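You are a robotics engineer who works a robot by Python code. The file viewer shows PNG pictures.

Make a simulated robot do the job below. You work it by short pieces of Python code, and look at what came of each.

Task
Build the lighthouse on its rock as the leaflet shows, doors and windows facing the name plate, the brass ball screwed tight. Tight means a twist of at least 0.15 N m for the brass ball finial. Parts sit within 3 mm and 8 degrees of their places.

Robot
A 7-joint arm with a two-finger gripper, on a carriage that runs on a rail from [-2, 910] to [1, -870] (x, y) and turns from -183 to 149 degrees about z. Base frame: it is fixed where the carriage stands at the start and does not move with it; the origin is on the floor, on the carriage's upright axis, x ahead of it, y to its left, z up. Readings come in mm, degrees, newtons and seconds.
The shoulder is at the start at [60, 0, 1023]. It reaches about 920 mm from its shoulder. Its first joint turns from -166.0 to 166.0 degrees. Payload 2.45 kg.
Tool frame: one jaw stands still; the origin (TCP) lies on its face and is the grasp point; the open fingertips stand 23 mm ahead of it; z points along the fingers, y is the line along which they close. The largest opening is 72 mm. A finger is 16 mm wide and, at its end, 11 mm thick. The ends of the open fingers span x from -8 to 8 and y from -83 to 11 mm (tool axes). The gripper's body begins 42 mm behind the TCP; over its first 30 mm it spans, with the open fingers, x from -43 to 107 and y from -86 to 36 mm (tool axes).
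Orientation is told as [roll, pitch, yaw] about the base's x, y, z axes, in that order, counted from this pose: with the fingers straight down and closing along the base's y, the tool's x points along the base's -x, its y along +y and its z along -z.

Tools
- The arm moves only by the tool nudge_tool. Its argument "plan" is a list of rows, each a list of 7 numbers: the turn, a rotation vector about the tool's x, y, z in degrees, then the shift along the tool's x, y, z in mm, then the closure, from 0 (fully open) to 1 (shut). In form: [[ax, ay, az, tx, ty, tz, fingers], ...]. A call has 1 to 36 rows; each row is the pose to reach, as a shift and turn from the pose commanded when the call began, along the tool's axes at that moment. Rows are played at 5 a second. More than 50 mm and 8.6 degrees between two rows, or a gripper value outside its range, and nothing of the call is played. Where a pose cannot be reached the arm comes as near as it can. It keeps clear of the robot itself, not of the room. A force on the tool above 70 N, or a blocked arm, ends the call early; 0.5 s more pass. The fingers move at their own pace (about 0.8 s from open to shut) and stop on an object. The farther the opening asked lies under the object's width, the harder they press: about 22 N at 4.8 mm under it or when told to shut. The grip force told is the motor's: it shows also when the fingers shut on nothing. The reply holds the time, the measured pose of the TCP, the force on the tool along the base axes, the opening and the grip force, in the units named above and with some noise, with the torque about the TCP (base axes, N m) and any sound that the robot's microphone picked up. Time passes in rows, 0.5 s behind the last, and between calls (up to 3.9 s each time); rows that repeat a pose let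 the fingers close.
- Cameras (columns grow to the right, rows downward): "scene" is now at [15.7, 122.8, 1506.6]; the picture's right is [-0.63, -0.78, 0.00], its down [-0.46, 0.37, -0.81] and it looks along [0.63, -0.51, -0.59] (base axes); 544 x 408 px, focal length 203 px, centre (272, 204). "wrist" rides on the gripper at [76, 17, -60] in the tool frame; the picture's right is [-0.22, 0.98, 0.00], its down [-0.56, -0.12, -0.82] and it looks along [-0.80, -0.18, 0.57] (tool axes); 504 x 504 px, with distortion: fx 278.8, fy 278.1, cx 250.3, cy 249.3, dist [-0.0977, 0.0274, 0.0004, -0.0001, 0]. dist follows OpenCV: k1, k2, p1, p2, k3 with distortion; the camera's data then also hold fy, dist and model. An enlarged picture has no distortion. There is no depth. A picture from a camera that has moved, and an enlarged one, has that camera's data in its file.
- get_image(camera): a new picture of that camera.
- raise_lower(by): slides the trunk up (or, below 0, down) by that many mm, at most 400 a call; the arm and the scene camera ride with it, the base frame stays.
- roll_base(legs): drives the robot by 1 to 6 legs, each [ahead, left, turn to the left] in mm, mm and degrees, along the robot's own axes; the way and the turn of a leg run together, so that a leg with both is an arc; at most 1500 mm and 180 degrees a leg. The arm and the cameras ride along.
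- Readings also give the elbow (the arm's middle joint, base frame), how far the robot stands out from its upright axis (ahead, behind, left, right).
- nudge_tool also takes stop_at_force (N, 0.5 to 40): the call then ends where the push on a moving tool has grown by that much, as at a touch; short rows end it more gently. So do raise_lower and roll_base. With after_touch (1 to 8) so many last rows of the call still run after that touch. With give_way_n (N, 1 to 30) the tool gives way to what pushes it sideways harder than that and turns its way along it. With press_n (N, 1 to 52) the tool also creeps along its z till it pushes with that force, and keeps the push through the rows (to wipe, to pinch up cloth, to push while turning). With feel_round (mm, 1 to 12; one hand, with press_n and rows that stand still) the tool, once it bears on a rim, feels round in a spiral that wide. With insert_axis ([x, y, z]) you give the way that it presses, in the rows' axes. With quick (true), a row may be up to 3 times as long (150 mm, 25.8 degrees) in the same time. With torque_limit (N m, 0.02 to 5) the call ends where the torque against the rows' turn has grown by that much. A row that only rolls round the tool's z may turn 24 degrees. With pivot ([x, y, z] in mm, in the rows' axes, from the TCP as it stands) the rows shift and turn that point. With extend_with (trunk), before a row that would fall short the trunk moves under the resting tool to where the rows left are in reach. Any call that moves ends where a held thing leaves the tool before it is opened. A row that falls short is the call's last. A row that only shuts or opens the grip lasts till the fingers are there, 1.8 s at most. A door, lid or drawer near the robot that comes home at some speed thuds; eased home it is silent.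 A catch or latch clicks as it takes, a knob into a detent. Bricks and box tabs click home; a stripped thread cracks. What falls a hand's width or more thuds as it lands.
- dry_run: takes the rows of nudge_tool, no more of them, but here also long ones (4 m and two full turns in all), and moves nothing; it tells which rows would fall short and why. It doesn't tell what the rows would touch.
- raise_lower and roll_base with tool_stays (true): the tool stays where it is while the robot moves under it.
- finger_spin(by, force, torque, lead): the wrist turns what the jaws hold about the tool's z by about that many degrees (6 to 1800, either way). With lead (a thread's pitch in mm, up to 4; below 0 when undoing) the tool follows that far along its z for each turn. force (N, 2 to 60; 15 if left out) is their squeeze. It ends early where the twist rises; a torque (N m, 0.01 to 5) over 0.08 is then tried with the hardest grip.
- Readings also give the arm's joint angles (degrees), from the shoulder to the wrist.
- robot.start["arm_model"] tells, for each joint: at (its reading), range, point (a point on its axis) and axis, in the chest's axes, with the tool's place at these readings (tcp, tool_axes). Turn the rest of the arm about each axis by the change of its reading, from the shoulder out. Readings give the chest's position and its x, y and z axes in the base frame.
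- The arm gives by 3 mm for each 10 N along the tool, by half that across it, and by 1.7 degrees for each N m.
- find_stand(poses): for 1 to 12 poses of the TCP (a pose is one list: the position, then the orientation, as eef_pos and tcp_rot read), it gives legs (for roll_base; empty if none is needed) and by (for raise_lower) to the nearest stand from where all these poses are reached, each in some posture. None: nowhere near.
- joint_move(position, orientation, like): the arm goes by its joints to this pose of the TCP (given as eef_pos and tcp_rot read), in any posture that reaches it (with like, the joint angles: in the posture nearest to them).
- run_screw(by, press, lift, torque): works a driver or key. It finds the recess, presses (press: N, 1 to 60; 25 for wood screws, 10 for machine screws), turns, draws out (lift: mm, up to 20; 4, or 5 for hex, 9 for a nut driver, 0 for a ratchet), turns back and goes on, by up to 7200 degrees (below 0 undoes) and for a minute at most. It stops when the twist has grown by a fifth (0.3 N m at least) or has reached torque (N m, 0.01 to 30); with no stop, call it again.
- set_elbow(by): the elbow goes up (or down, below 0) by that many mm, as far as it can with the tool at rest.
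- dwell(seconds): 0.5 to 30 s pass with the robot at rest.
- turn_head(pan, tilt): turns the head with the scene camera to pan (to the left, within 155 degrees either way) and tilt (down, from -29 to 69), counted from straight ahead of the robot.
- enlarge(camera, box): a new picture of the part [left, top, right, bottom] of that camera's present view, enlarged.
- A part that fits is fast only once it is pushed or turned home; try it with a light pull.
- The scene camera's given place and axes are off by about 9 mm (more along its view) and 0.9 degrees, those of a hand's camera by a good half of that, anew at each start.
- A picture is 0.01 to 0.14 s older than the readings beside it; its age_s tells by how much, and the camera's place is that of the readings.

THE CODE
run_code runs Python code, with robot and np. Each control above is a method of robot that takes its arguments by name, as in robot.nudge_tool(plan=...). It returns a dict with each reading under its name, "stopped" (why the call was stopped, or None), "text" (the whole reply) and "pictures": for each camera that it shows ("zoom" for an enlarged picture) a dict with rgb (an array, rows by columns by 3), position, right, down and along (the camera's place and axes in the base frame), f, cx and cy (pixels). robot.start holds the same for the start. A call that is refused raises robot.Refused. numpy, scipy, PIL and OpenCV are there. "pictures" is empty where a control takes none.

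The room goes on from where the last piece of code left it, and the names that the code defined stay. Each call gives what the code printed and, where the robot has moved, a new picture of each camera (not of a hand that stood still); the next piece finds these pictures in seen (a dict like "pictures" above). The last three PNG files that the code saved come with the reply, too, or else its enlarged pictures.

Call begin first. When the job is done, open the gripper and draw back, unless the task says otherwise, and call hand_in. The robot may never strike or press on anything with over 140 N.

Request:
begin()

```text
The code runs in /workdir/runs/start0.
time: 0.0
eef_pos: [260.0, -358.6, 1050.1]
tcp_rot: [0.1, 0.1, 0.0]
ft_force: [-0.3, 0.1, -0.9]
moment: [0.02, 0.0, 0.06]
finger_gap: 72.1
grasp_force: 0.0
joint angles: [43.1, 14.8, -21.2, 115.2, -9.2, 59.8, -83.9]
elbow: [153.7, -105.8, 1404.9]
trunk travel left (down, up): [-506.0, 84.0]
robot x, y, heading: [-3.1, 1.1, 0.1]
stands out: [318.0, 228.0, 1120.0, 1080.0]
chest position: [-0.4, -0.3, 1023.0]
chest axes: [[1.0, 0.0, 0.0], [0.0, 1.0, 0.0], [0.0, 0.0, 1.0]]
head pan, tilt: [-39.2, 36.2]
at 0 s; pictures: scene, wrist
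```

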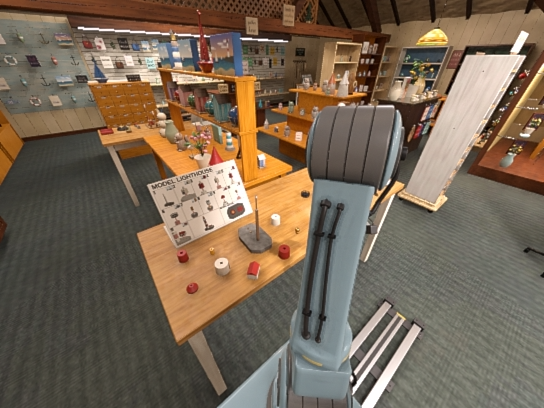

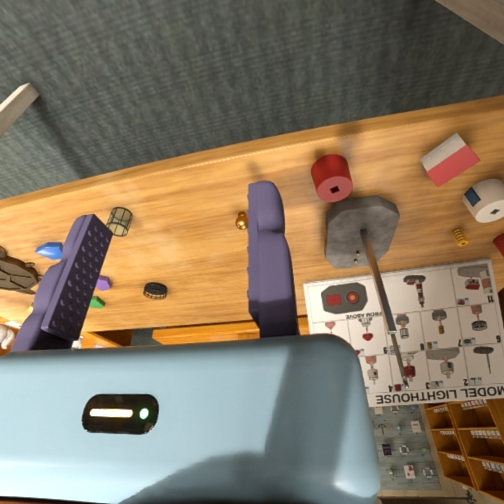

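```python
import numpy as np, cv2
from PIL import Image
print(robot.start.keys())
print(robot.start['arm_model'])
for k,v in robot.start['pictures'].items():
    print(k,{a:b for a,b in v.items() if a!='rgb'})
r=robot.enlarge(camera='scene',box=[140,150,260,250])
print(r['text'])
Image.fromarray(r['pictures']['zoom']['rgb']).save('a.png')
r=robot.enlarge(camera='scene',box=[160,180,330,310])
Image.fromarray(r['pictures']['zoom']['rgb']).save('b.png')
r=robot.enlarge(camera='wrist',box=[295,230,504,430])
Image.fromarray(r['pictures']['zoom']['rgb'][::-1,::-1]).save('c.png')
```

```text
dict_keys(['stopped', 'text', 'time', 'eef_pos', 'tcp_rot', 'ft_force', 'moment', 'finger_gap', 'grasp_force', 'joint angles', 'elbow', 'trunk travel left (down, up)', 'robot x, y, heading', 'stands out', 'chest position', 'chest axes', 'head pan, tilt', 'pictures', 'arm_model'])
{'at': [43.08, 14.84, -21.18, 115.17, -9.21, 59.79, -83.94], 'range': [[-164.0, 164.0], [-84.0, 118.0], [-147.0, 147.0], [2.0, 147.0], [-164.0, 164.0], [-164.0, 164.0], [-172.0, 172.0]], 'point': [[60.0, 0.0, -168.4], [60.0, 0.0, 0.0], [82.8, -21.3, 117.7], [151.7, -104.7, 383.2], [195.3, -199.9, 347.7], [259.9, -358.9, 209.5], [259.9, -358.9, 139.5]], 'axis': [[0.0, 0.0, -1.0], [0.683, 0.7305, 0.0], [0.1871, -0.1749, 0.9666], [0.8919, 0.4426, -0.0925], [0.293, -0.7216, -0.6273], [0.8612, 0.0913, -0.5001], [0.0001, -0.0002, -1.0]], 'slides': [False, False, False, False, False, False, False], 'tcp': [259.9, -359.0, 27.9], 'tool_axes': [[-1.0, 0.0, -0.0001], [0.0, 1.0, -0.0002], [0.0001, -0.0002, -1.0]]}
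scene {'position': array([  15.7,  122.8, 1506.6]), 'right': array([-0.6319, -0.7751,  0.    ]), 'down': array([-0.4582,  0.3735, -0.8066]), 'along': array([ 0.6252, -0.5096, -0.5911]), 'f': 203.1, 'cx': 272.0, 'cy': 204.0, 'age_s': 0.085}
wrist {'position': array([ 184. , -341.8, 1110.1]), 'right': array([ 0.2171,  0.9761, -0.0013]), 'down': array([ 0.56  , -0.1235,  0.8193]), 'along': array([ 0.7996, -0.1786, -0.5734]), 'f': 278.8, 'cx': 250.3, 'cy': 249.3, 'fy': 278.1, 'dist': array([-0.0977,  0.0274,  0.0004, -0.0001,  0.    ]), 'model': 'radial', 'age_s': 0.064}
4.08 times; it has an f, cx and cy of its own
at 0 s; pictures: a.png, b.png, c.png
```

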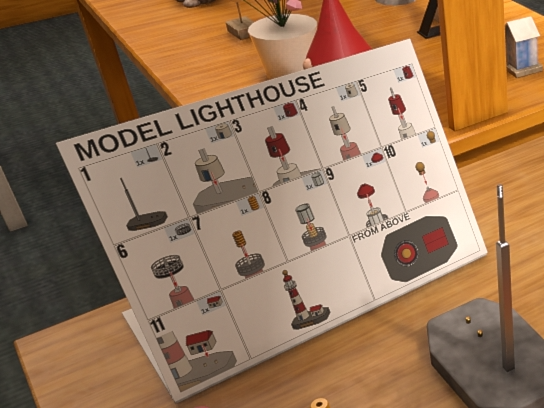

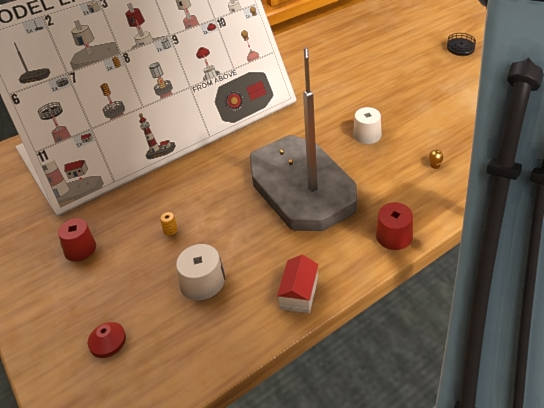

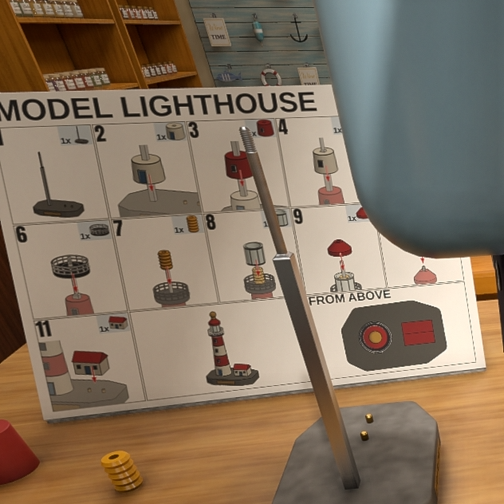

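```python
def zoom(cam,box,name=None,flip=False,up=1):
    r=robot.enlarge(camera=cam,box=[int(b) for b in box])
    p=r['pictures']['zoom']
    im=p['rgb']
    if flip: im=im[::-1,::-1]
    if up!=1: im=cv2.resize(np.ascontiguousarray(im),None,fx=up,fy=up,interpolation=cv2.INTER_CUBIC)
    if name: Image.fromarray(np.ascontiguousarray(im)).save(name)
    return p
p=zoom('wrist',[420,320,504,404],'a.png',True,2)
p=zoom('wrist',[420,255,504,339],'b.png',True,2)
p=zoom('wrist',[305,260,405,360],'c.png',True,2)
```

```text
at 0 s; pictures: a.png, b.png, c.png
```

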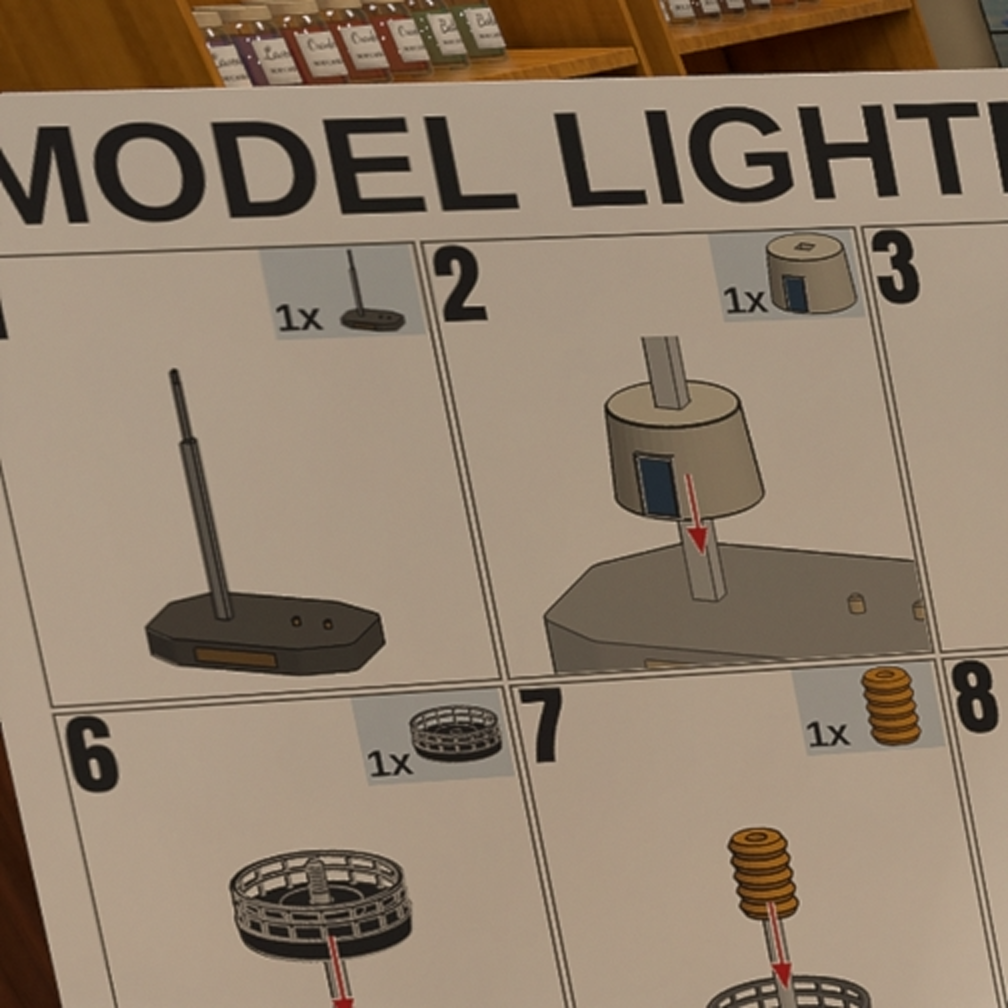

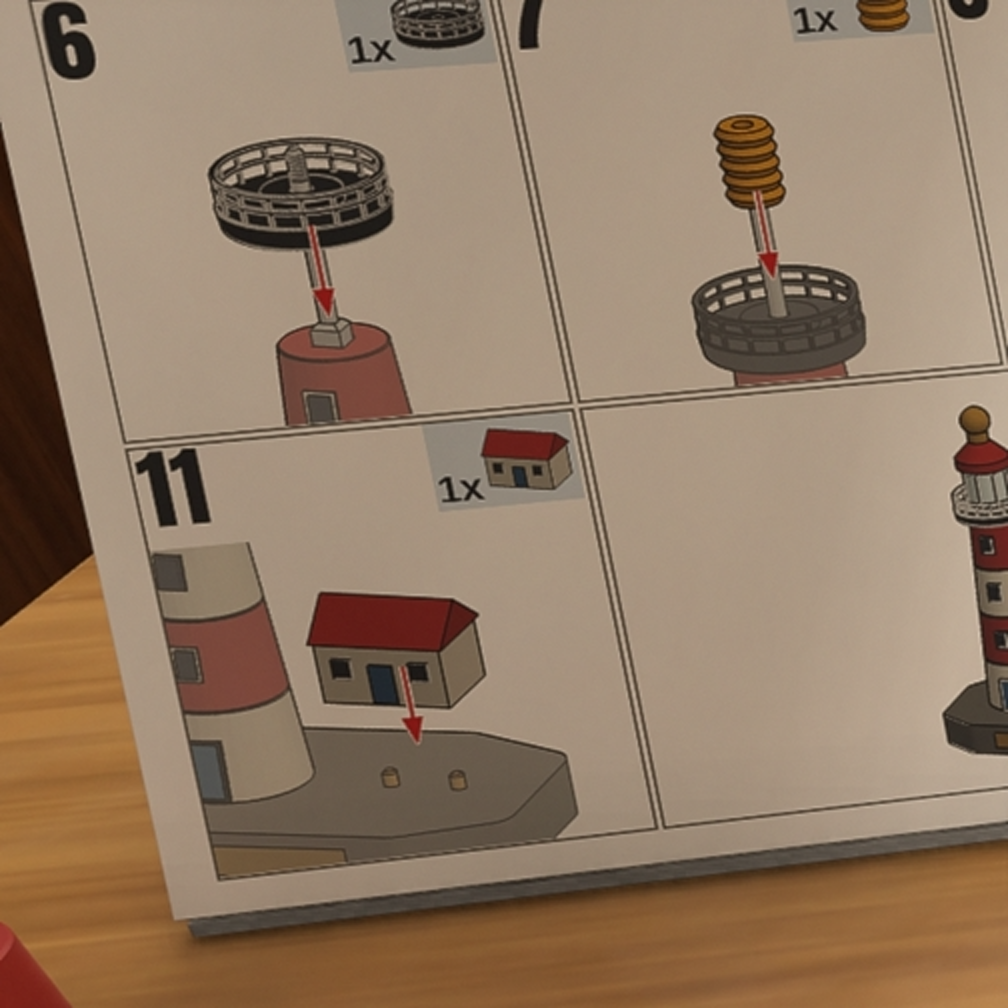

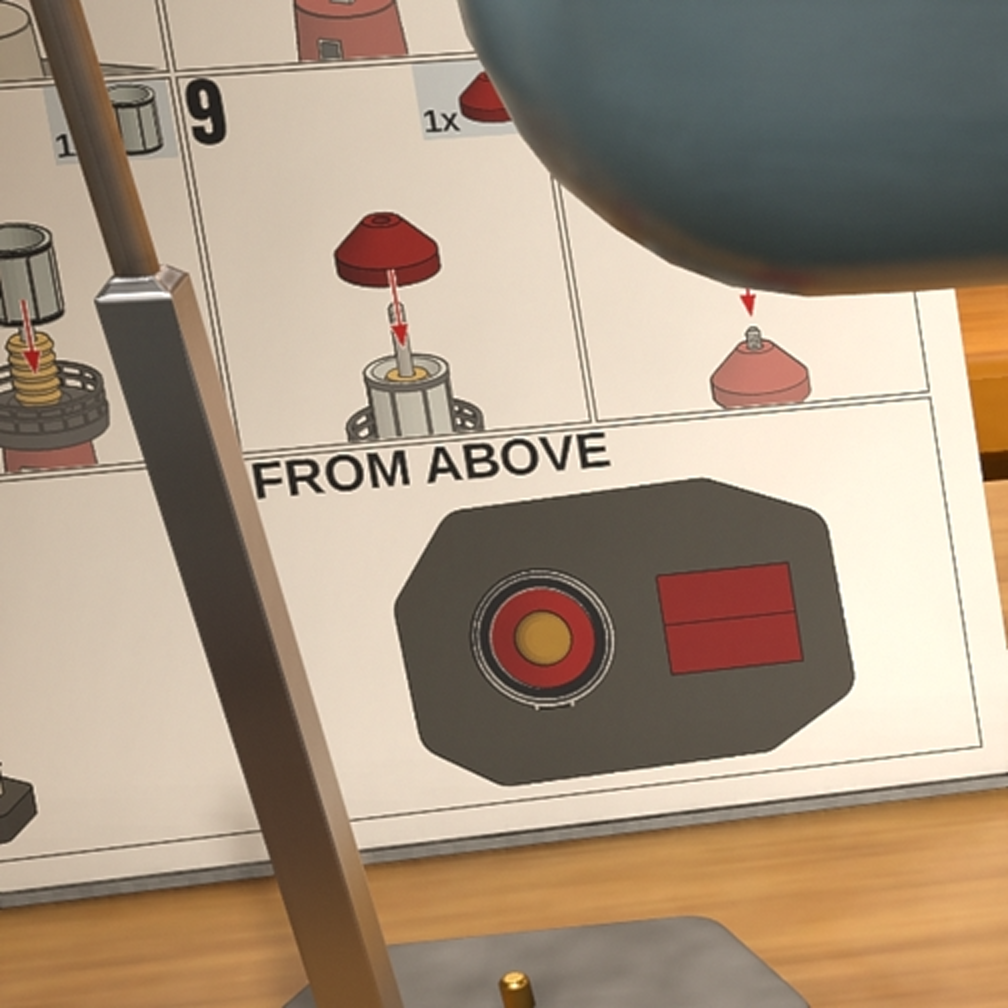

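```python
p=zoom('scene',[180,158,240,203],'a.png',False,2)
p=zoom('scene',[185,190,255,242],'b.png',False,2)
p=zoom('wrist',[350,260,504,414],'c.png',True,2)
from scipy.spatial.transform import Rotation as Rot
def ray(p,u,v):
    if 'dist' in p and p.get('dist') is not None:
        K=np.array([[p['f'],0,p['cx']],[0,p.get('fy',p['f']),p['cy']],[0,0,1]])
        x,y=cv2.undistortPoints(np.array([[[u,v]]],float),K,np.array(p['dist'])).ravel()
    else:
        x=(u-p['cx'])/p['f']; y=(v-p['cy'])/p.get('fy',p['f'])
    d=np.array(p['along'])+x*np.array(p['right'])+y*np.array(p['down'])
    return np.array(p['position'],float),d/np.linalg.norm(d)
def onz(p,u,v,z):
    o,d=ray(p,u,v); return o+d*(z-o[2])/d[2]
def tri(obs):
    A=np.zeros((3,3));b=np.zeros(3);rs=[]
    for p,u,v in obs:
        o,d=ray(p,u,v);M=np.eye(3)-np.outer(d,d);A+=M;b+=M@o;rs.append((M,o))
    x=np.linalg.solve(A,b)
    return x,[round(float(np.linalg.norm(M@(x-o))),2) for M,o in rs]
def proj(p,X):
    X=np.atleast_2d(np.array(X,float))-np.array(p['position'])
    c=np.stack([X@p['right'],X@p['down'],X@p['along']],1)
    x=c[:,0]/c[:,2];y=c[:,1]/c[:,2]
    if 'dist' in p and p.get('dist') is not None:
        k1,k2,p1,p2,k3=p['dist'];r2=x*x+y*y;s=1+k1*r2+k2*r2**2+k3*r2**3
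        x,y=x*s+2*p1*x*y+p2*(r2+2*x*x),y*s+p1*(r2+2*y*y)+2*p2*x*y
    return np.stack([p['f']*x+p['cx'],p.get('fy',p['f'])*y+p['cy']],1)
np.set_printoptions(precision=2,suppress=True)
S0=robot.start['pictures']['scene'];W0=robot.start['pictures']['wrist']
print('ball',tri([(S0,296.5,230),(W0,241.5,221)]))
print('red',tri([(S0,283.7,248.5),(W0,334,189.5)]))
print('rodtop',tri([(S0,255.8,195.5),(W0,406.5,387)]))
print('rodbase',tri([(S0,257.8,240),(W0,364,231)]))
print('gallery',tri([(S0,304,194),(W0,155,290)]))
print('white big',tri([(S0,221.8,263),(W0,494,211)]))
print(p.keys())
```

```text
ball (array([ 500.36, -425.63,  824.33]), [2.76, 2.76])
red (array([ 443.31, -289.19,  841.89]), [4.31, 4.31])
rodtop (array([ 561.56, -240.32, 1066.37]), [2.39, 2.39])
rodbase (array([ 559.91, -237.26,  830.36]), [2.04, 2.04])
gallery (array([ 691.4 , -678.26,  826.67]), [0.4, 0.4])
white big (array([542.33, -47.47, 837.81]), [1.12, 1.12])
dict_keys(['position', 'right', 'down', 'along', 'f', 'cx', 'cy', 'age_s', 'rgb'])
at 0 s; pictures: a.png, b.png, c.png
```

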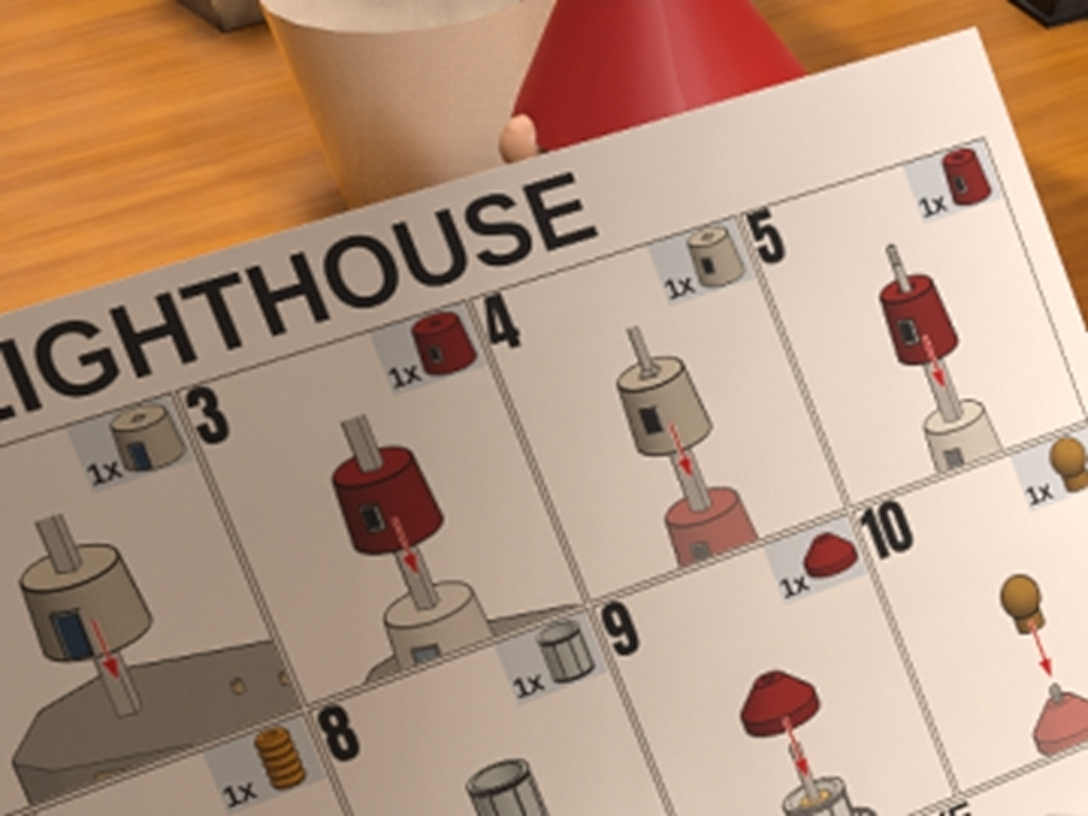

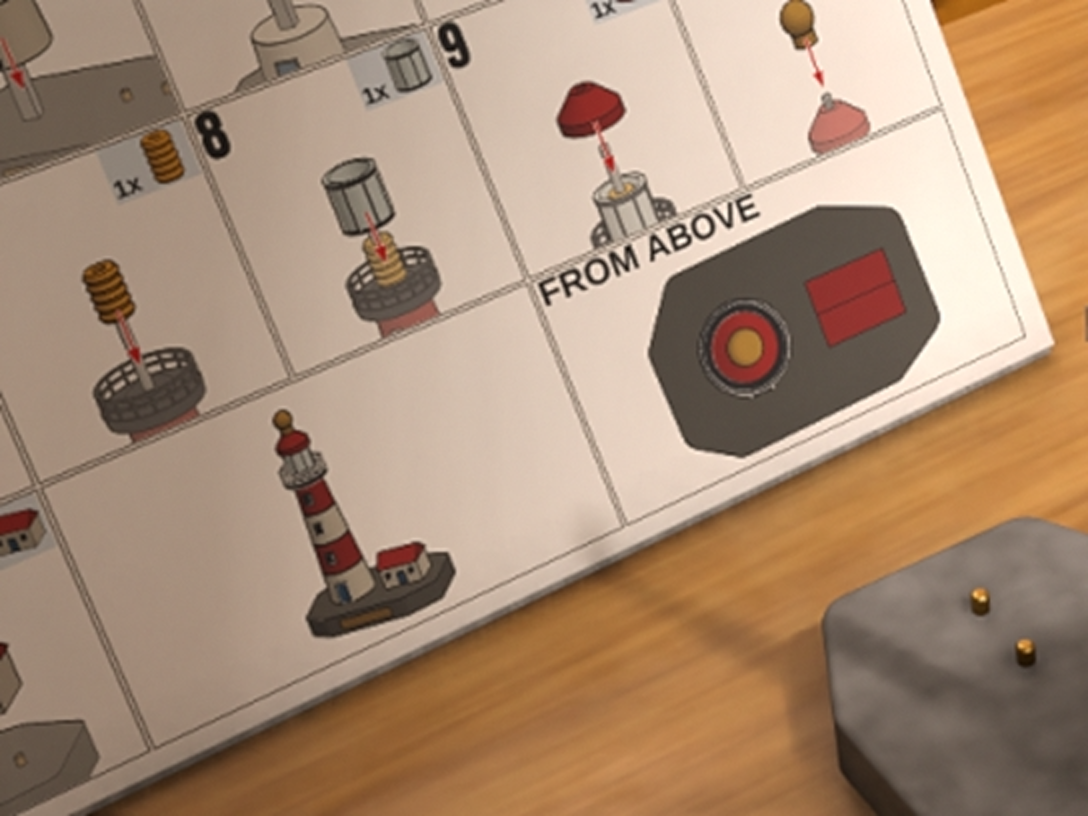

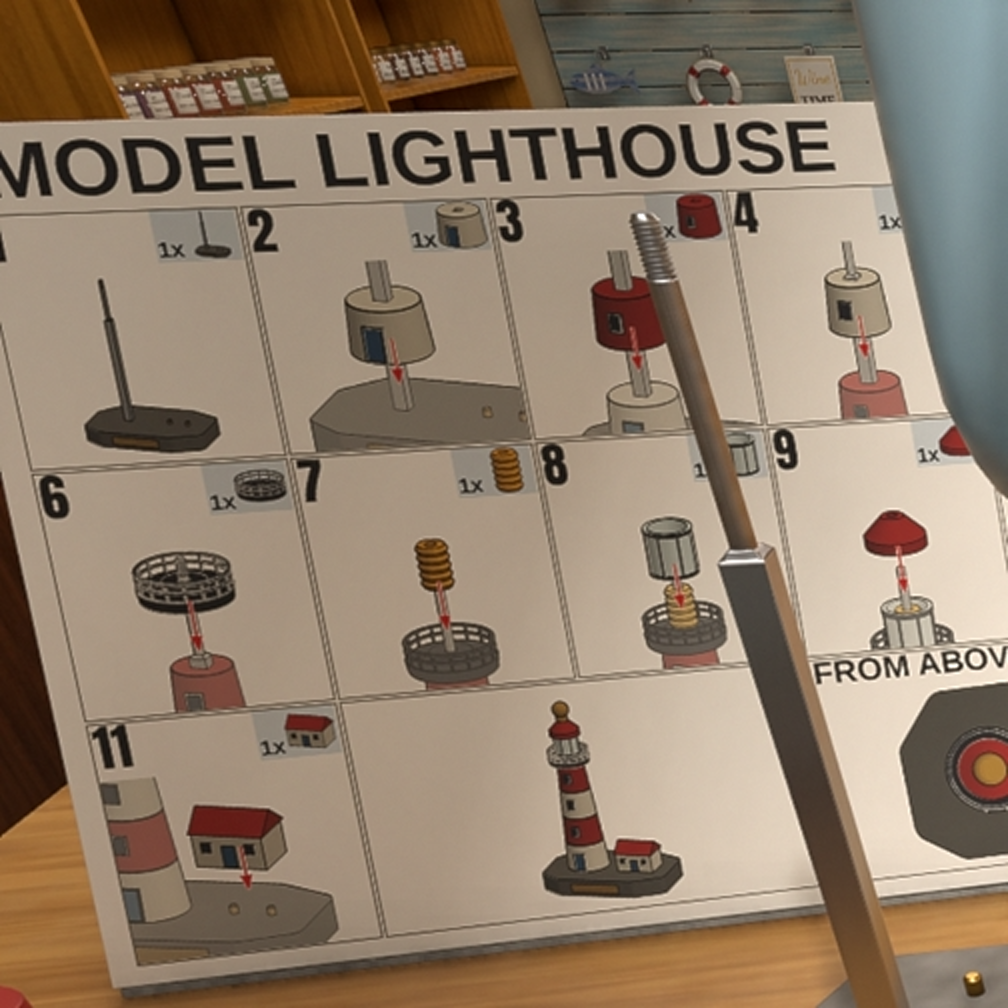

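```python
p=zoom('wrist',[80,185,210,315],'a.png',True,2)
p=zoom('wrist',[220,140,410,330],'b.png',True,2)
p=zoom('scene',[170,235,280,305],'c.png',False,2)
for n,(u,v) in dict(redB=(183,260),roof=(193,289),lens=(212.5,252),white1=(223,269),house=(253,273),redA=(283.5,254),white2=(275,222),ball=(296.5,232),gal=(304,195)).items():
    print(n,onz(S0,u,v,808))
print('glass',onz(W0,120,220,820))
for n,(u,v) in dict(c1=(178,345),c2=(135,234),c3=(405,184),l1=(177,249),l2=(252,212)).items():
    print(n,onz(S0,u,v,808))
```

```text
redB [681.89  65.3  808.  ]
roof [526.65  83.84 808.  ]
lens [643.08 -50.8  808.  ]
white1 [534.78 -44.24 808.  ]
house [ 442.59 -127.69  808.  ]
redA [ 437.35 -285.51  808.  ]
white2 [ 622.23 -391.67  808.  ]
ball [ 498.95 -425.9   808.  ]
gal [ 702.46 -692.68  808.  ]
glass [ 462.86 -618.97  820.  ]
c1 [379.58 188.61 808.  ]
c2 [983.34 190.09 808.  ]
c3 [  365.94 -1316.2    808.  ]
l1 [759.16  64.46 808.  ]
l2 [ 766.46 -346.65  808.  ]
at 0 s; pictures: a.png, b.png, c.png
```

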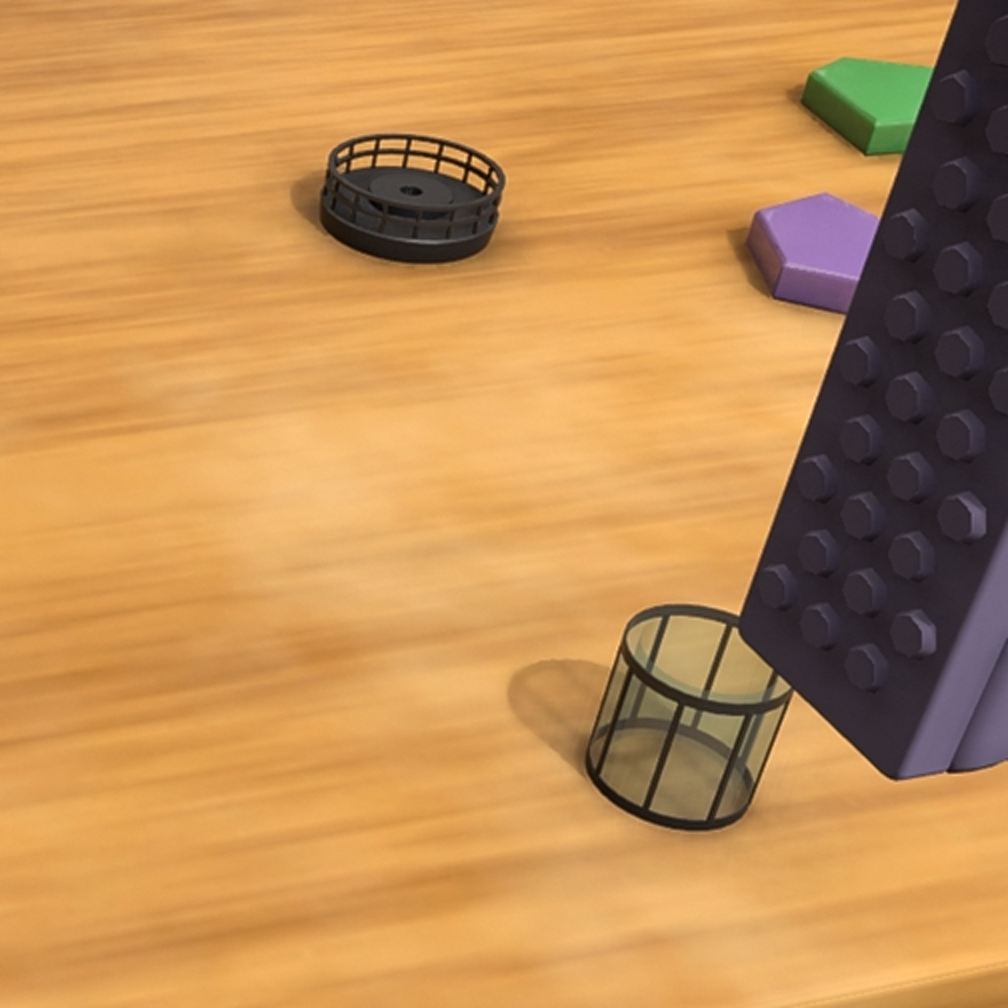

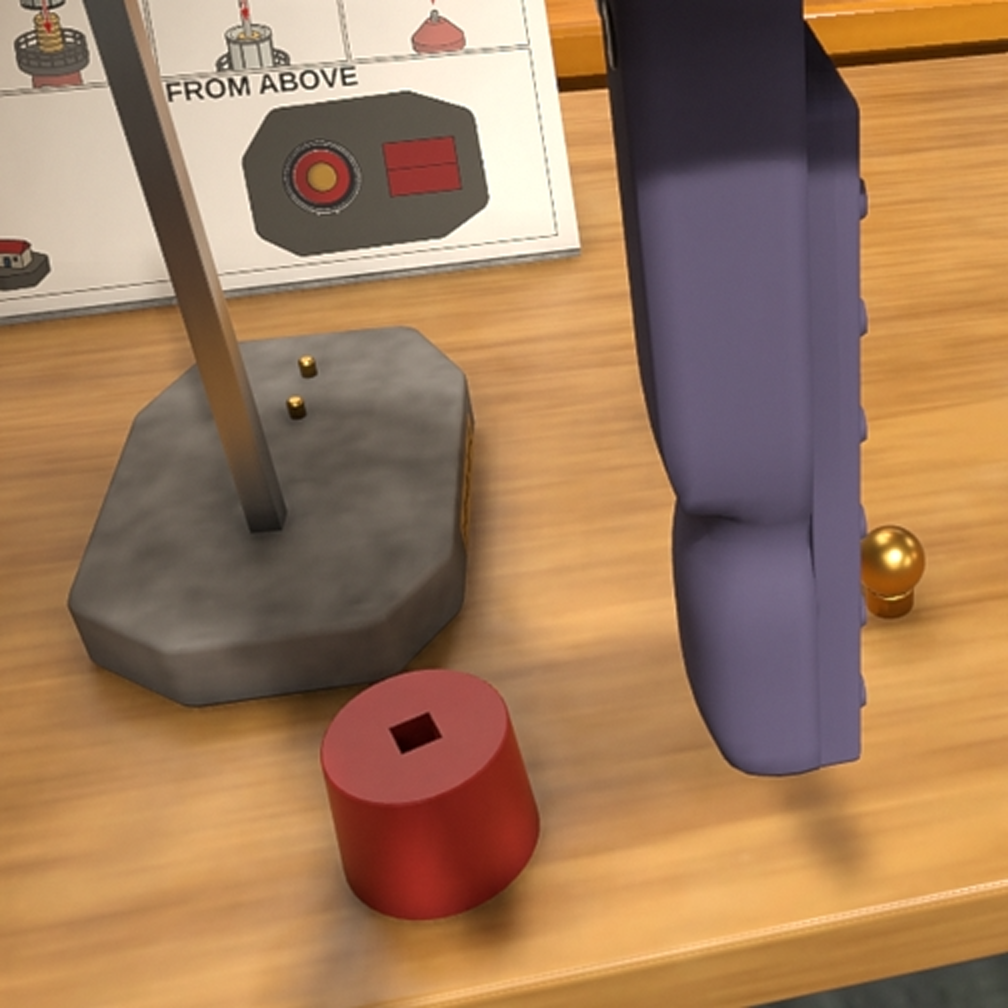

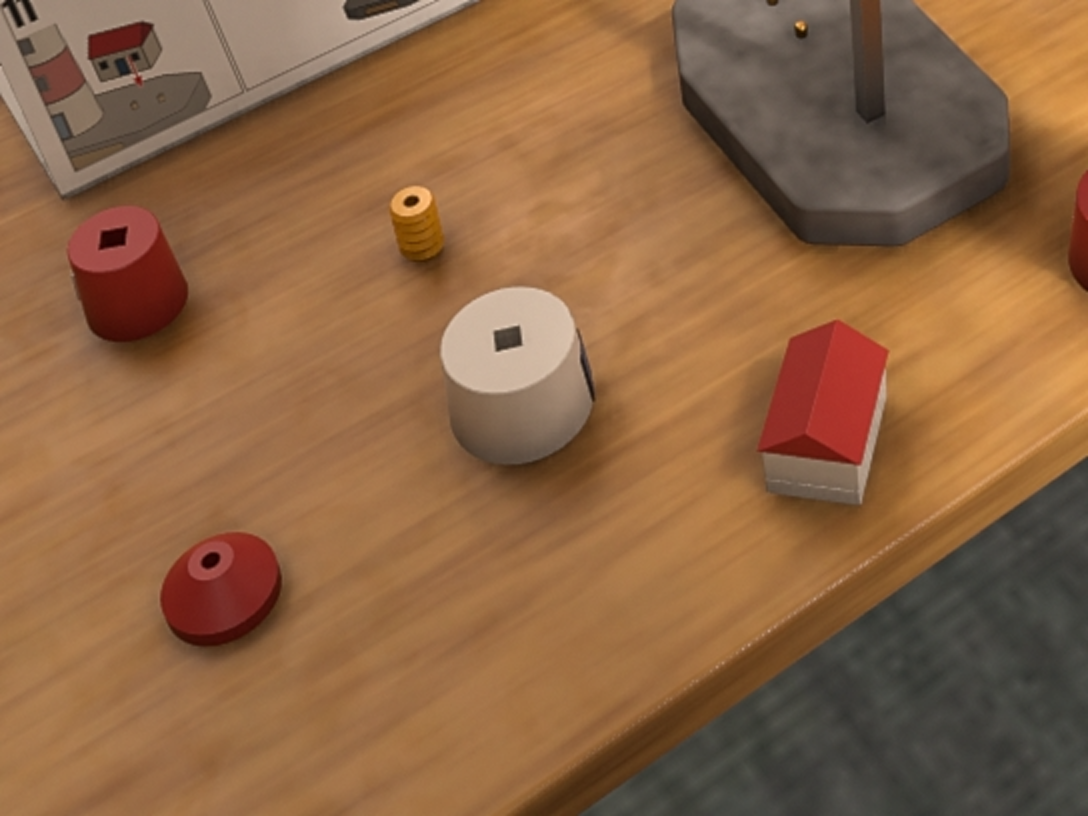

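```python
R0=np.diag([-1.,1,-1])
def rpy2R(r): return Rot.from_euler('xyz',r,degrees=True).as_matrix()@R0
def R2rpy(R): return Rot.from_matrix(R@R0.T).as_euler('xyz',degrees=True)
class St: pass
st=St(); st.last=robot.start; st.grip=0.0
st.p=np.array(robot.start['eef_pos'],float); st.R=rpy2R(robot.start['tcp_rot'])
def upd(r):
    st.last=r
    st.mp=np.array(r['eef_pos'],float); st.mR=rpy2R(r['tcp_rot'])
    return r
upd(robot.start)
def sync():
    st.p=st.mp.copy(); st.R=st.mR.copy()
def show(r=None):
    r=r or st.last
    print('t',r['time'],'pos',r['eef_pos'],'rot',r['tcp_rot'],'F',r['ft_force'],'M',r['moment'],'gap',r['finger_gap'],'gf',r['grasp_force'],'stopped',r['stopped'])
    print('   q',r['joint angles'],'elbow',r['elbow'])
AM=robot.start['arm_model']
AX=np.array(AM['axis']);AX=AX/np.linalg.norm(AX,axis=1)[:,None];PT=np.array(AM['point']);AT=np.array(AM['at']);RG=np.array(AM['range'])
def fk(q,chest=None,CR=None,pts=False):
    if chest is None: chest=np.array(st.last['chest position']); 
    if CR is None: CR=np.array(st.last['chest axes']).T
    R=np.eye(3);t=np.zeros(3);P=[]
    for i in range(7):
        P.append(CR@(R@PT[i]+t)+chest)
        Ri=Rot.from_rotvec(AX[i]*np.radians(q[i]-AT[i])).as_matrix()
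        t=R@(PT[i]-Ri@PT[i])+t; R=R@Ri
    p=CR@(R@np.array(AM['tcp'])+t)+chest; Rt=CR@R@np.array(AM['tool_axes']).T
    return (p,Rt,np.array(P)) if pts else (p,Rt)
def mkrows(way,step=25,astep=6,p0=None,R0_=None,g0=None):
    # way: list of (p,R,grip)
    p0=st.p if p0 is None else p0; Rr=st.R if R0_ is None else R0_
    rows=[];pc=p0;Rc=Rr
    for p,R,g in way:
        p=np.array(p,float)
        rv=Rot.from_matrix(Rc.T@R).as_rotvec()
        n=max(1,int(np.ceil(max(np.linalg.norm(p-pc)/step,np.degrees(np.linalg.norm(rv))/astep)-1e-6)))
        for k in range(1,n+1):
            pk=pc+(p-pc)*k/n; Rk=Rc@Rot.from_rotvec(rv*k/n).as_matrix()
            rows.append((pk,Rk,g))
        pc=p;Rc=R
    return rows
def rel(rows,p0,Rr):
    return [[*map(float,np.degrees(Rot.from_matrix(Rr.T@R).as_rotvec())),*map(float,Rr.T@(p-p0)),float(g)] for p,R,g in rows]
def play(rows,verbose=True,**kw):
    for i in range(0,len(rows),36):
        ch=rows[i:i+36]
        r=upd(robot.nudge_tool(plan=rel(ch,st.p,st.R),**kw))
        st.grip=ch[-1][2]
        if r['stopped'] or any(k in kw for k in('press_n','give_way_n')):
            sync(); print('TEXT:',r['text'].split('time:')[0][:600]); 
            if r['stopped']: break
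        else:
            st.p,st.R=ch[-1][0].copy(),ch[-1][1].copy()
            e=np.linalg.norm(st.p-st.mp)
            if e>4: print('!! off by',st.mp-st.p, r['text'])
    if verbose: show()
    return r
def go(p=None,R=None,g=None,step=25,astep=6,hold=0,**kw):
    p=st.p if p is None else np.array(p,float); R=st.R if R is None else R; g=st.grip if g is None else g
    rows=mkrows([(p,R,g)],step,astep)+[(p,R,g)]*hold
    return play(rows,**kw)
def dry(way):
    rows=mkrows(way,step=200,astep=40)
    r=robot.dry_run(plan=rel(rows,st.p,st.R)); print(r['text']); return r
def toolR(az,tilt,camup=False):
    # fingers point along azimuth az, tilted 'tilt' deg from straight down; camera below (False) or above (True)
    R=Rot.from_euler('z',az,degrees=True).as_matrix()@Rot.from_euler('y',-tilt,degrees=True).as_matrix()@R0
    if camup: R=R@np.diag([-1.,-1,1])
    return R
print(toolR(0,45)); print(fk(AT))
dry([([330,-50,1150],toolR(0,0),0)])
```

```text
[[-0.71  0.    0.71]
 [ 0.    1.    0.  ]
 [-0.71  0.   -0.71]]
(array([ 259.5, -359.3, 1050.9]), array([[-1.,  0.,  0.],
       [ 0.,  1., -0.],
       [-0., -0., -1.]]))
every row is in reach
at 0 s; pictures: scene, wrist
```

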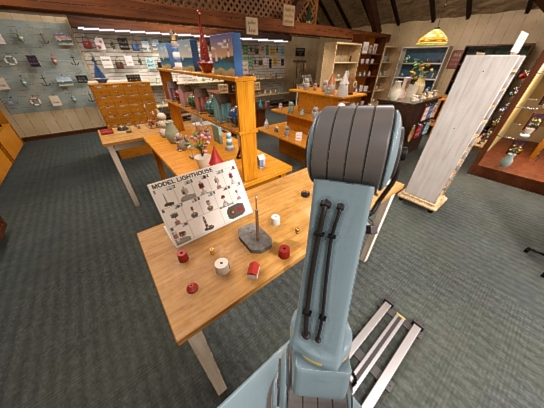

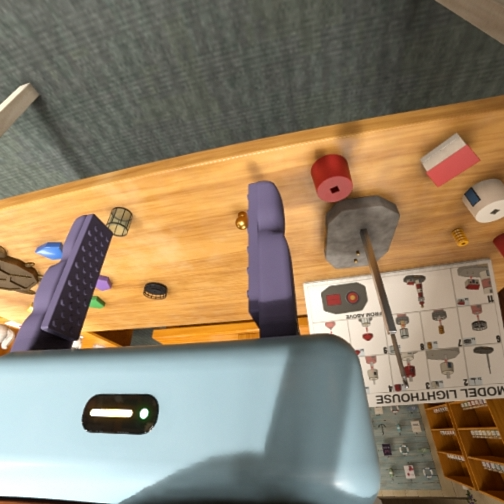

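```python
PICS={}
def snap(name,cam='wrist'):
    r=robot.get_image(camera=cam); p=r['pictures'][cam]; PICS[name]=p; return p
go([330,-150,1080],toolR(0,0)); snap('w1')
go([380,150,1080],toolR(0,0)); snap('w2')
r=upd(robot.turn_head(pan=0,tilt=50)); print(r['text'])
p=snap('s1','scene')
print(proj(p,st.mp))
```

```text
t 2.3 pos [329.7, -152.7, 1078.9] rot [0.0, 0.1, 0.0] F [0.1, -1.0, -0.2] M [0.01, 0.03, 0.0] gap 72.1 gf 0.1 stopped None
   q [20.8, -1.3, -8.5, 129.1, -16.8, 61.0, -45.5] elbow [83.7, -12.8, 1430.7]
!! off by [ 0.4 -2.2  3.9] time: 5.4
eef_pos: [380.4, 147.8, 1083.9]
tcp_rot: [0.0, 0.1, 0.0]
ft_force: [-0.1, 0.4, 0.0]
moment: [0.0, 0.0, -0.02]
finger_gap: 72.1
grasp_force: 0.0
joint angles: [-5.9, 4.7, 20.0, 121.8, -19.1, 63.1, 10.0]
elbow: [130.4, 23.1, 1423.6]
joints allow a turn about the tool's z of: [160.0, -180.0]
trunk travel left (down, up): [-506.0, 84.0]
robot x, y, heading: [-3.1, 1.1, 0.1]
stands out: [438.0, 228.0, 1120.0, 1080.0]
chest position: [-0.4, -0.4, 1023.0]
chest axes: [[1.0, 0.0, 0.0], [0.0, 1.0, 0.0001], [0.0, -0.0001, 1.0]]
head pan, tilt: [-39.2, 36.2]
t 5.4 pos [380.4, 147.8, 1083.9] rot [0.0, 0.1, 0.0] F [-0.1, 0.4, 0.0] M [0.0, 0.0, -0.02] gap 72.1 gf 0.0 stopped None
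   q [-5.9, 4.7, 20.0, 121.8, -19.1, 63.1, 10.0] elbow [130.4, 23.1, 1423.6]
time: 6.9
eef_pos: [380.4, 147.6, 1084.1]
tcp_rot: [0.1, 0.1, 0.0]
ft_force: [-0.3, -0.2, 0.0]
moment: [0.01, 0.0, 0.0]
finger_gap: 72.1
grasp_force: 0.0
joint angles: [-5.9, 4.6, 20.0, 121.9, -19.0, 63.0, 9.9]
elbow: [130.4, 23.1, 1423.6]
trunk travel left (down, up): [-506.0, 84.0]
robot x, y, heading: [-3.1, 1.1, 0.1]
stands out: [438.0, 228.0, 1120.0, 1080.0]
chest position: [-0.4, -0.3, 1023.0]
chest axes: [[1.0, 0.0, 0.0], [0.0, 1.0, 0.0], [0.0, 0.0, 1.0]]
head pan, tilt: [-0.1, 50.0]
[[285.75 198.34]]
at 7 s; pictures: scene, wrist
```

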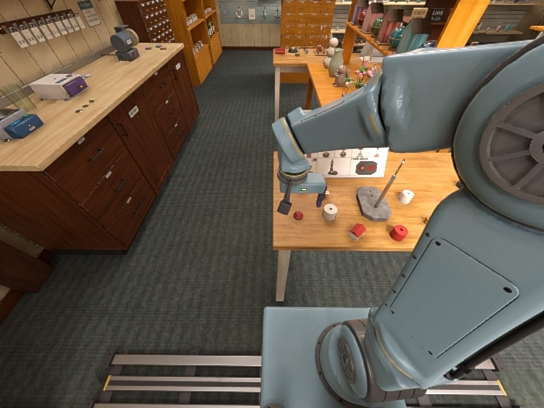

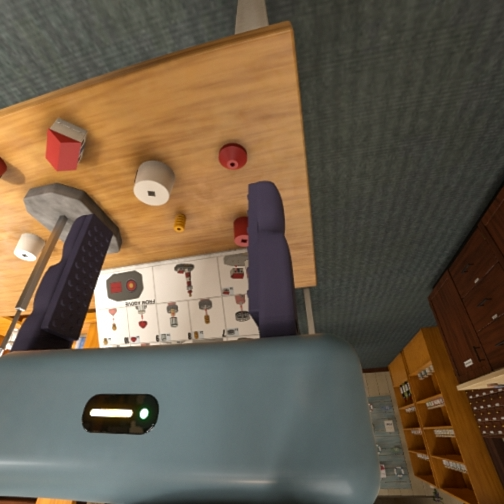

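```python
sync()
p=zoom('scene',[255,140,355,215],'a.png',False,2)
PICS['s1z']=zoom('scene',[280,170,430,282],'b.png',False,2)
go([420,200,1120],toolR(90,80))
p=snap('s2','scene'); print(proj(p,st.mp))
u,v=proj(p,st.mp)[0]
PICS['hz']=zoom('scene',[u-20,v-45,u+110,v+52],'c.png',False,2)
```

```text
!! off by [-1.1  2.8 -3.6] time: 11.3
eef_pos: [418.9, 202.8, 1116.4]
tcp_rot: [-1.7, -79.5, 92.0]
ft_force: [0.0, 0.6, 0.3]
moment: [0.04, -0.01, 0.0]
finger_gap: 72.1
grasp_force: 0.0
joint angles: [11.9, 17.5, 18.5, 130.6, 60.4, 87.6, -172.3]
elbow: [214.4, -21.0, 1400.3]
joints allow a turn about the tool's z of: [350.0, 0.0]
trunk travel left (down, up): [-506.0, 84.0]
robot x, y, heading: [-3.1, 1.1, 0.1]
stands out: [505.0, 228.0, 1120.0, 1080.0]
chest position: [-0.5, -0.1, 1023.5]
chest axes: [[1.0, 0.0, 0.0001], [0.0, 1.0, -0.0002], [-0.0001, 0.0002, 1.0]]
head pan, tilt: [-0.1, 50.0]
t 11.3 pos [418.9, 202.8, 1116.4] rot [-1.7, -79.5, 92.0] F [0.0, 0.6, 0.3] M [0.04, -0.01, 0.0] gap 72.1 gf 0.0 stopped None
   q [11.9, 17.5, 18.5, 130.6, 60.4, 87.6, -172.3] elbow [214.4, -21.0, 1400.3]
[[264.9  179.37]]
at 11 s; pictures: scene, wrist, a.png, b.png, c.png
```

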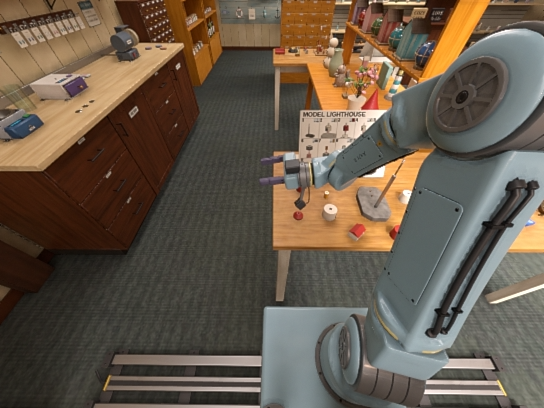

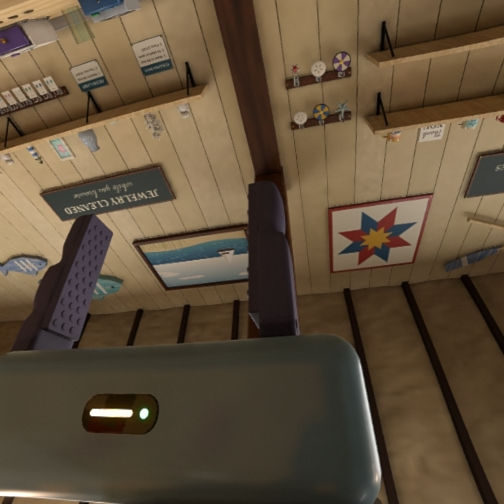

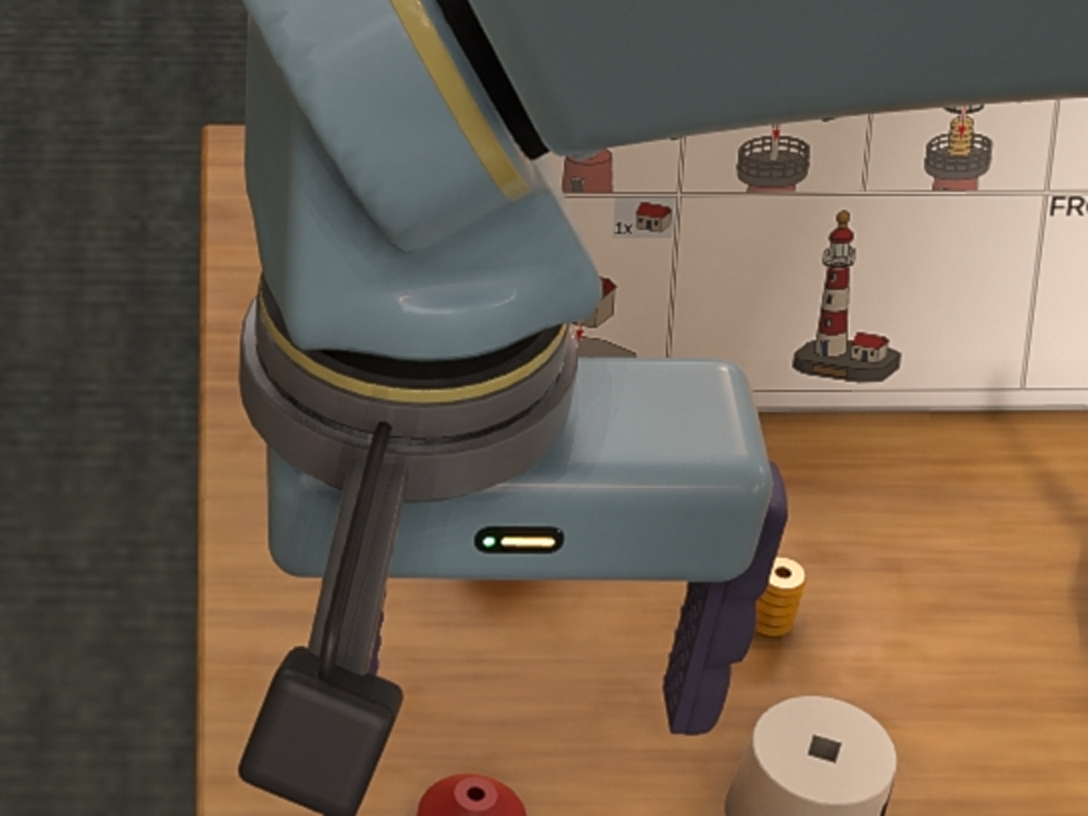

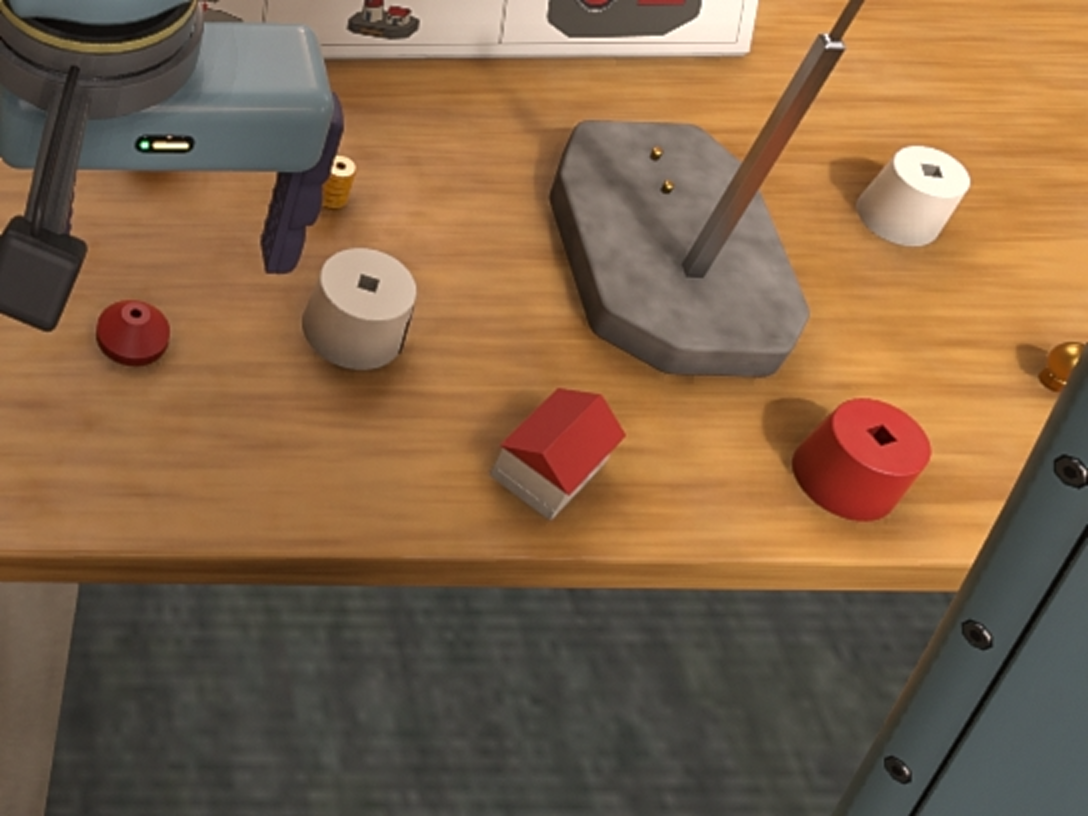

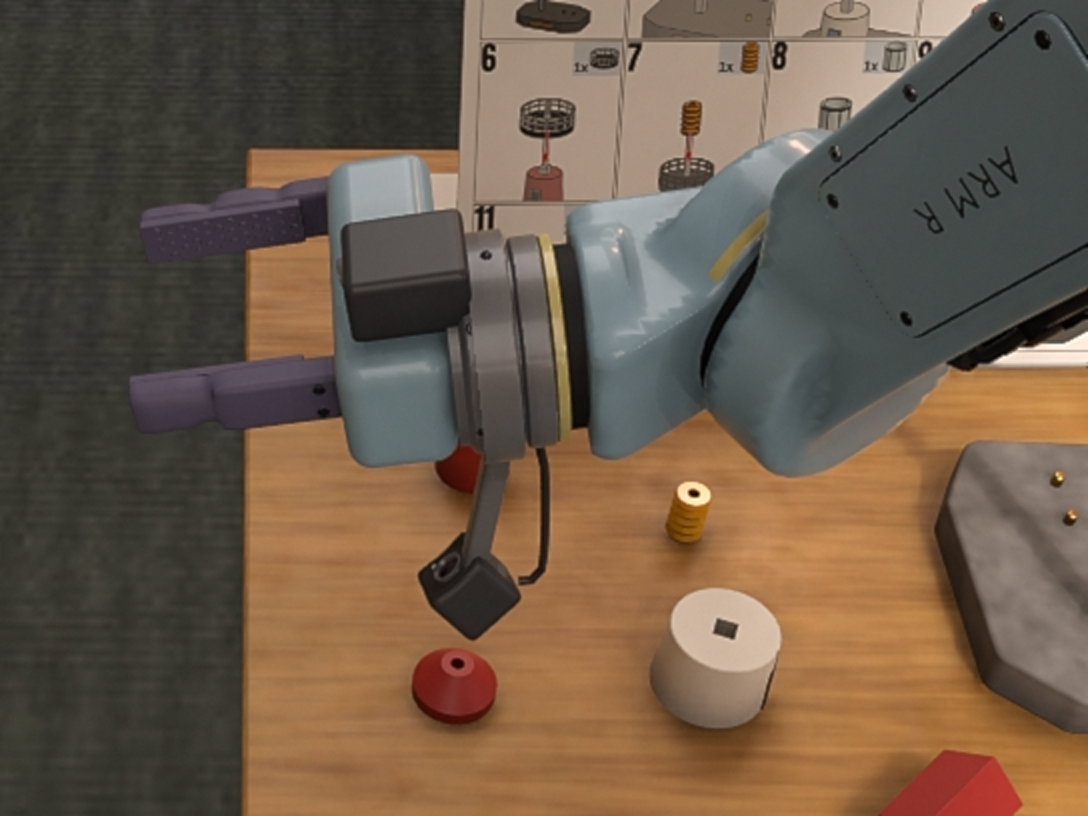

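```python
from scipy.optimize import least_squares
def ik(p,R,q0,chest=None,CR=None,w=0.02):
    q0=np.array(q0,float)
    def f(q):
        pp,RR=fk(q,chest,CR)
        return np.r_[(pp-p),np.degrees(Rot.from_matrix(RR@R.T).as_rotvec())*3,w*(q-q0)*0.1]
    s=least_squares(f,np.clip(q0,RG[:,0]+1,RG[:,1]-1),bounds=(RG[:,0],RG[:,1]),max_nfev=60)
    return s.x,np.linalg.norm(s.fun[:6])
print(fk(st.last['joint angles'])[0],st.mp)
ch=np.array([0,0,1023.])
for az in (-90,-45,0,45,90):
  for z in (850,1100):
    for q0 in ([20,20,0,110,0,30,170],[20,20,0,110,0,30,-170],[20,20,0,110,90,-30,90],[20,20,0,110,-90,-30,-90]):
        q,e=ik(np.array([560,-238,z]),toolR(az,55,True),q0,ch,np.eye(3))
        print(az,z,q.round(0),round(e,1))
```

```text
[ 418.87  203.04 1116.24] [ 418.9  202.8 1116.4]
-90 850 [  2.  54. -12. 104. 117. -54. 164.] 0.0
-90 850 [-17.  61. -40. 104. -60.  31. -53.] 0.0
-90 850 [ -9.  57. -28. 104. 124. -41. 155.] 0.0
-90 850 [ -9.  57. -28. 104. -77.  41. -46.] 0.0
-90 1100 [-19.  34. -43.  98. 151. -55. 118.] 0.0
-90 1100 [-16.  33. -38.  98. -62.  57. -90.] 0.0
-90 1100 [  3.  28. -10.  98. 138. -70. 134.] 0.0
-90 1100 [ -3.  29. -18.  98. -76.  66. -85.] 0.0
-45 850 [ 39.  51.  27. 123.  55. -68. 172.] 0.0
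-45 850 [   5.   49.  -18.  123.   35.  -48. -157.] 0.0
-45 850 [ 39.  51.  27. 123.  55. -68. 172.] 0.0
-45 850 [ -22.   67.  -55.  123.    1.  -43. -102.] 0.0
-45 1100 [-23.  25. -53. 117.  36.  -5. 172.] 0.0
-45 1100 [ -25.   26.  -56.  117.   14.   -4. -165.] 0.0
-45 1100 [ 22.  17.   4. 117.  83. -27. 127.] 0.0
-45 1100 [  14.   17.   -6.  117. -110.   24.  -64.] 0.0
0 850 [ 56.  52.  28. 121. -16. -41. 172.] 0.0
0 850 [  44.   49.   13.  121.  -23.  -48. -170.] 0.0
0 850 [ 37.  48.   4. 121. 128.  52.  -9.] 0.0
0 850 [  27.   48.   -9.  121.  -25.  -59. -149.] 0.0
0 1100 [ 45.  18.  13. 115.  87.  27.  55.] 0.0
0 1100 [  64.   21.   37.  115.  -84.  -17. -115.] 0.0
0 1100 [ 40.  18.   7. 115.  87.  30.  55.] 0.0
0 1100 [  29.   18.   -6.  115.  -75.  -34. -108.] 0.0
45 850 [ 79.  76.  62. 101. -17.  29.  87.] 0.0
45 850 [  66.   61.   37.  101. -124.  -39. -122.] 0.0
45 850 [ 53.  55.  17. 101.  52.  53.  21.] 0.0
45 850 [  45.   54.    6.  101.  -90.  -62. -132.] 0.0
45 1100 [81. 48. 68. 95. -1. 52. 84.] 0.0
45 1100 [  67.   35.   38.   95. -120.  -64.  -88.] 0.0
45 1100 [52. 31. 16. 95. 34. 73. 46.] 0.0
45 1100 [ 42.  30.   2.  95. -96. -80. -95.] 0.0
90 850 [ 60.  73.  44.  72. -23.  90.  32.] 0.0
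90 850 [  38.   64.    1.   72. -108. -103. -114.] 0.0
90 850 [47. 66. 18. 72. -2. 95. 13.] 0.0
90 850 [  41.   64.    5.   72. -112. -101. -113.] 0.0
90 1100 [ 62.  55.  54.  65. -28. 115.  35.] 0.0
90 1100 [  49.   47.   23.   65. -107. -124.  -78.] 0.0
90 1100 [ 48.  47.  21.  65. -12. 124.  14.] 0.0
90 1100 [  44.   46.   12.   65.  -98. -128.  -80.] 0.0
at 11 s; pictures: none, as the robot has not moved
```

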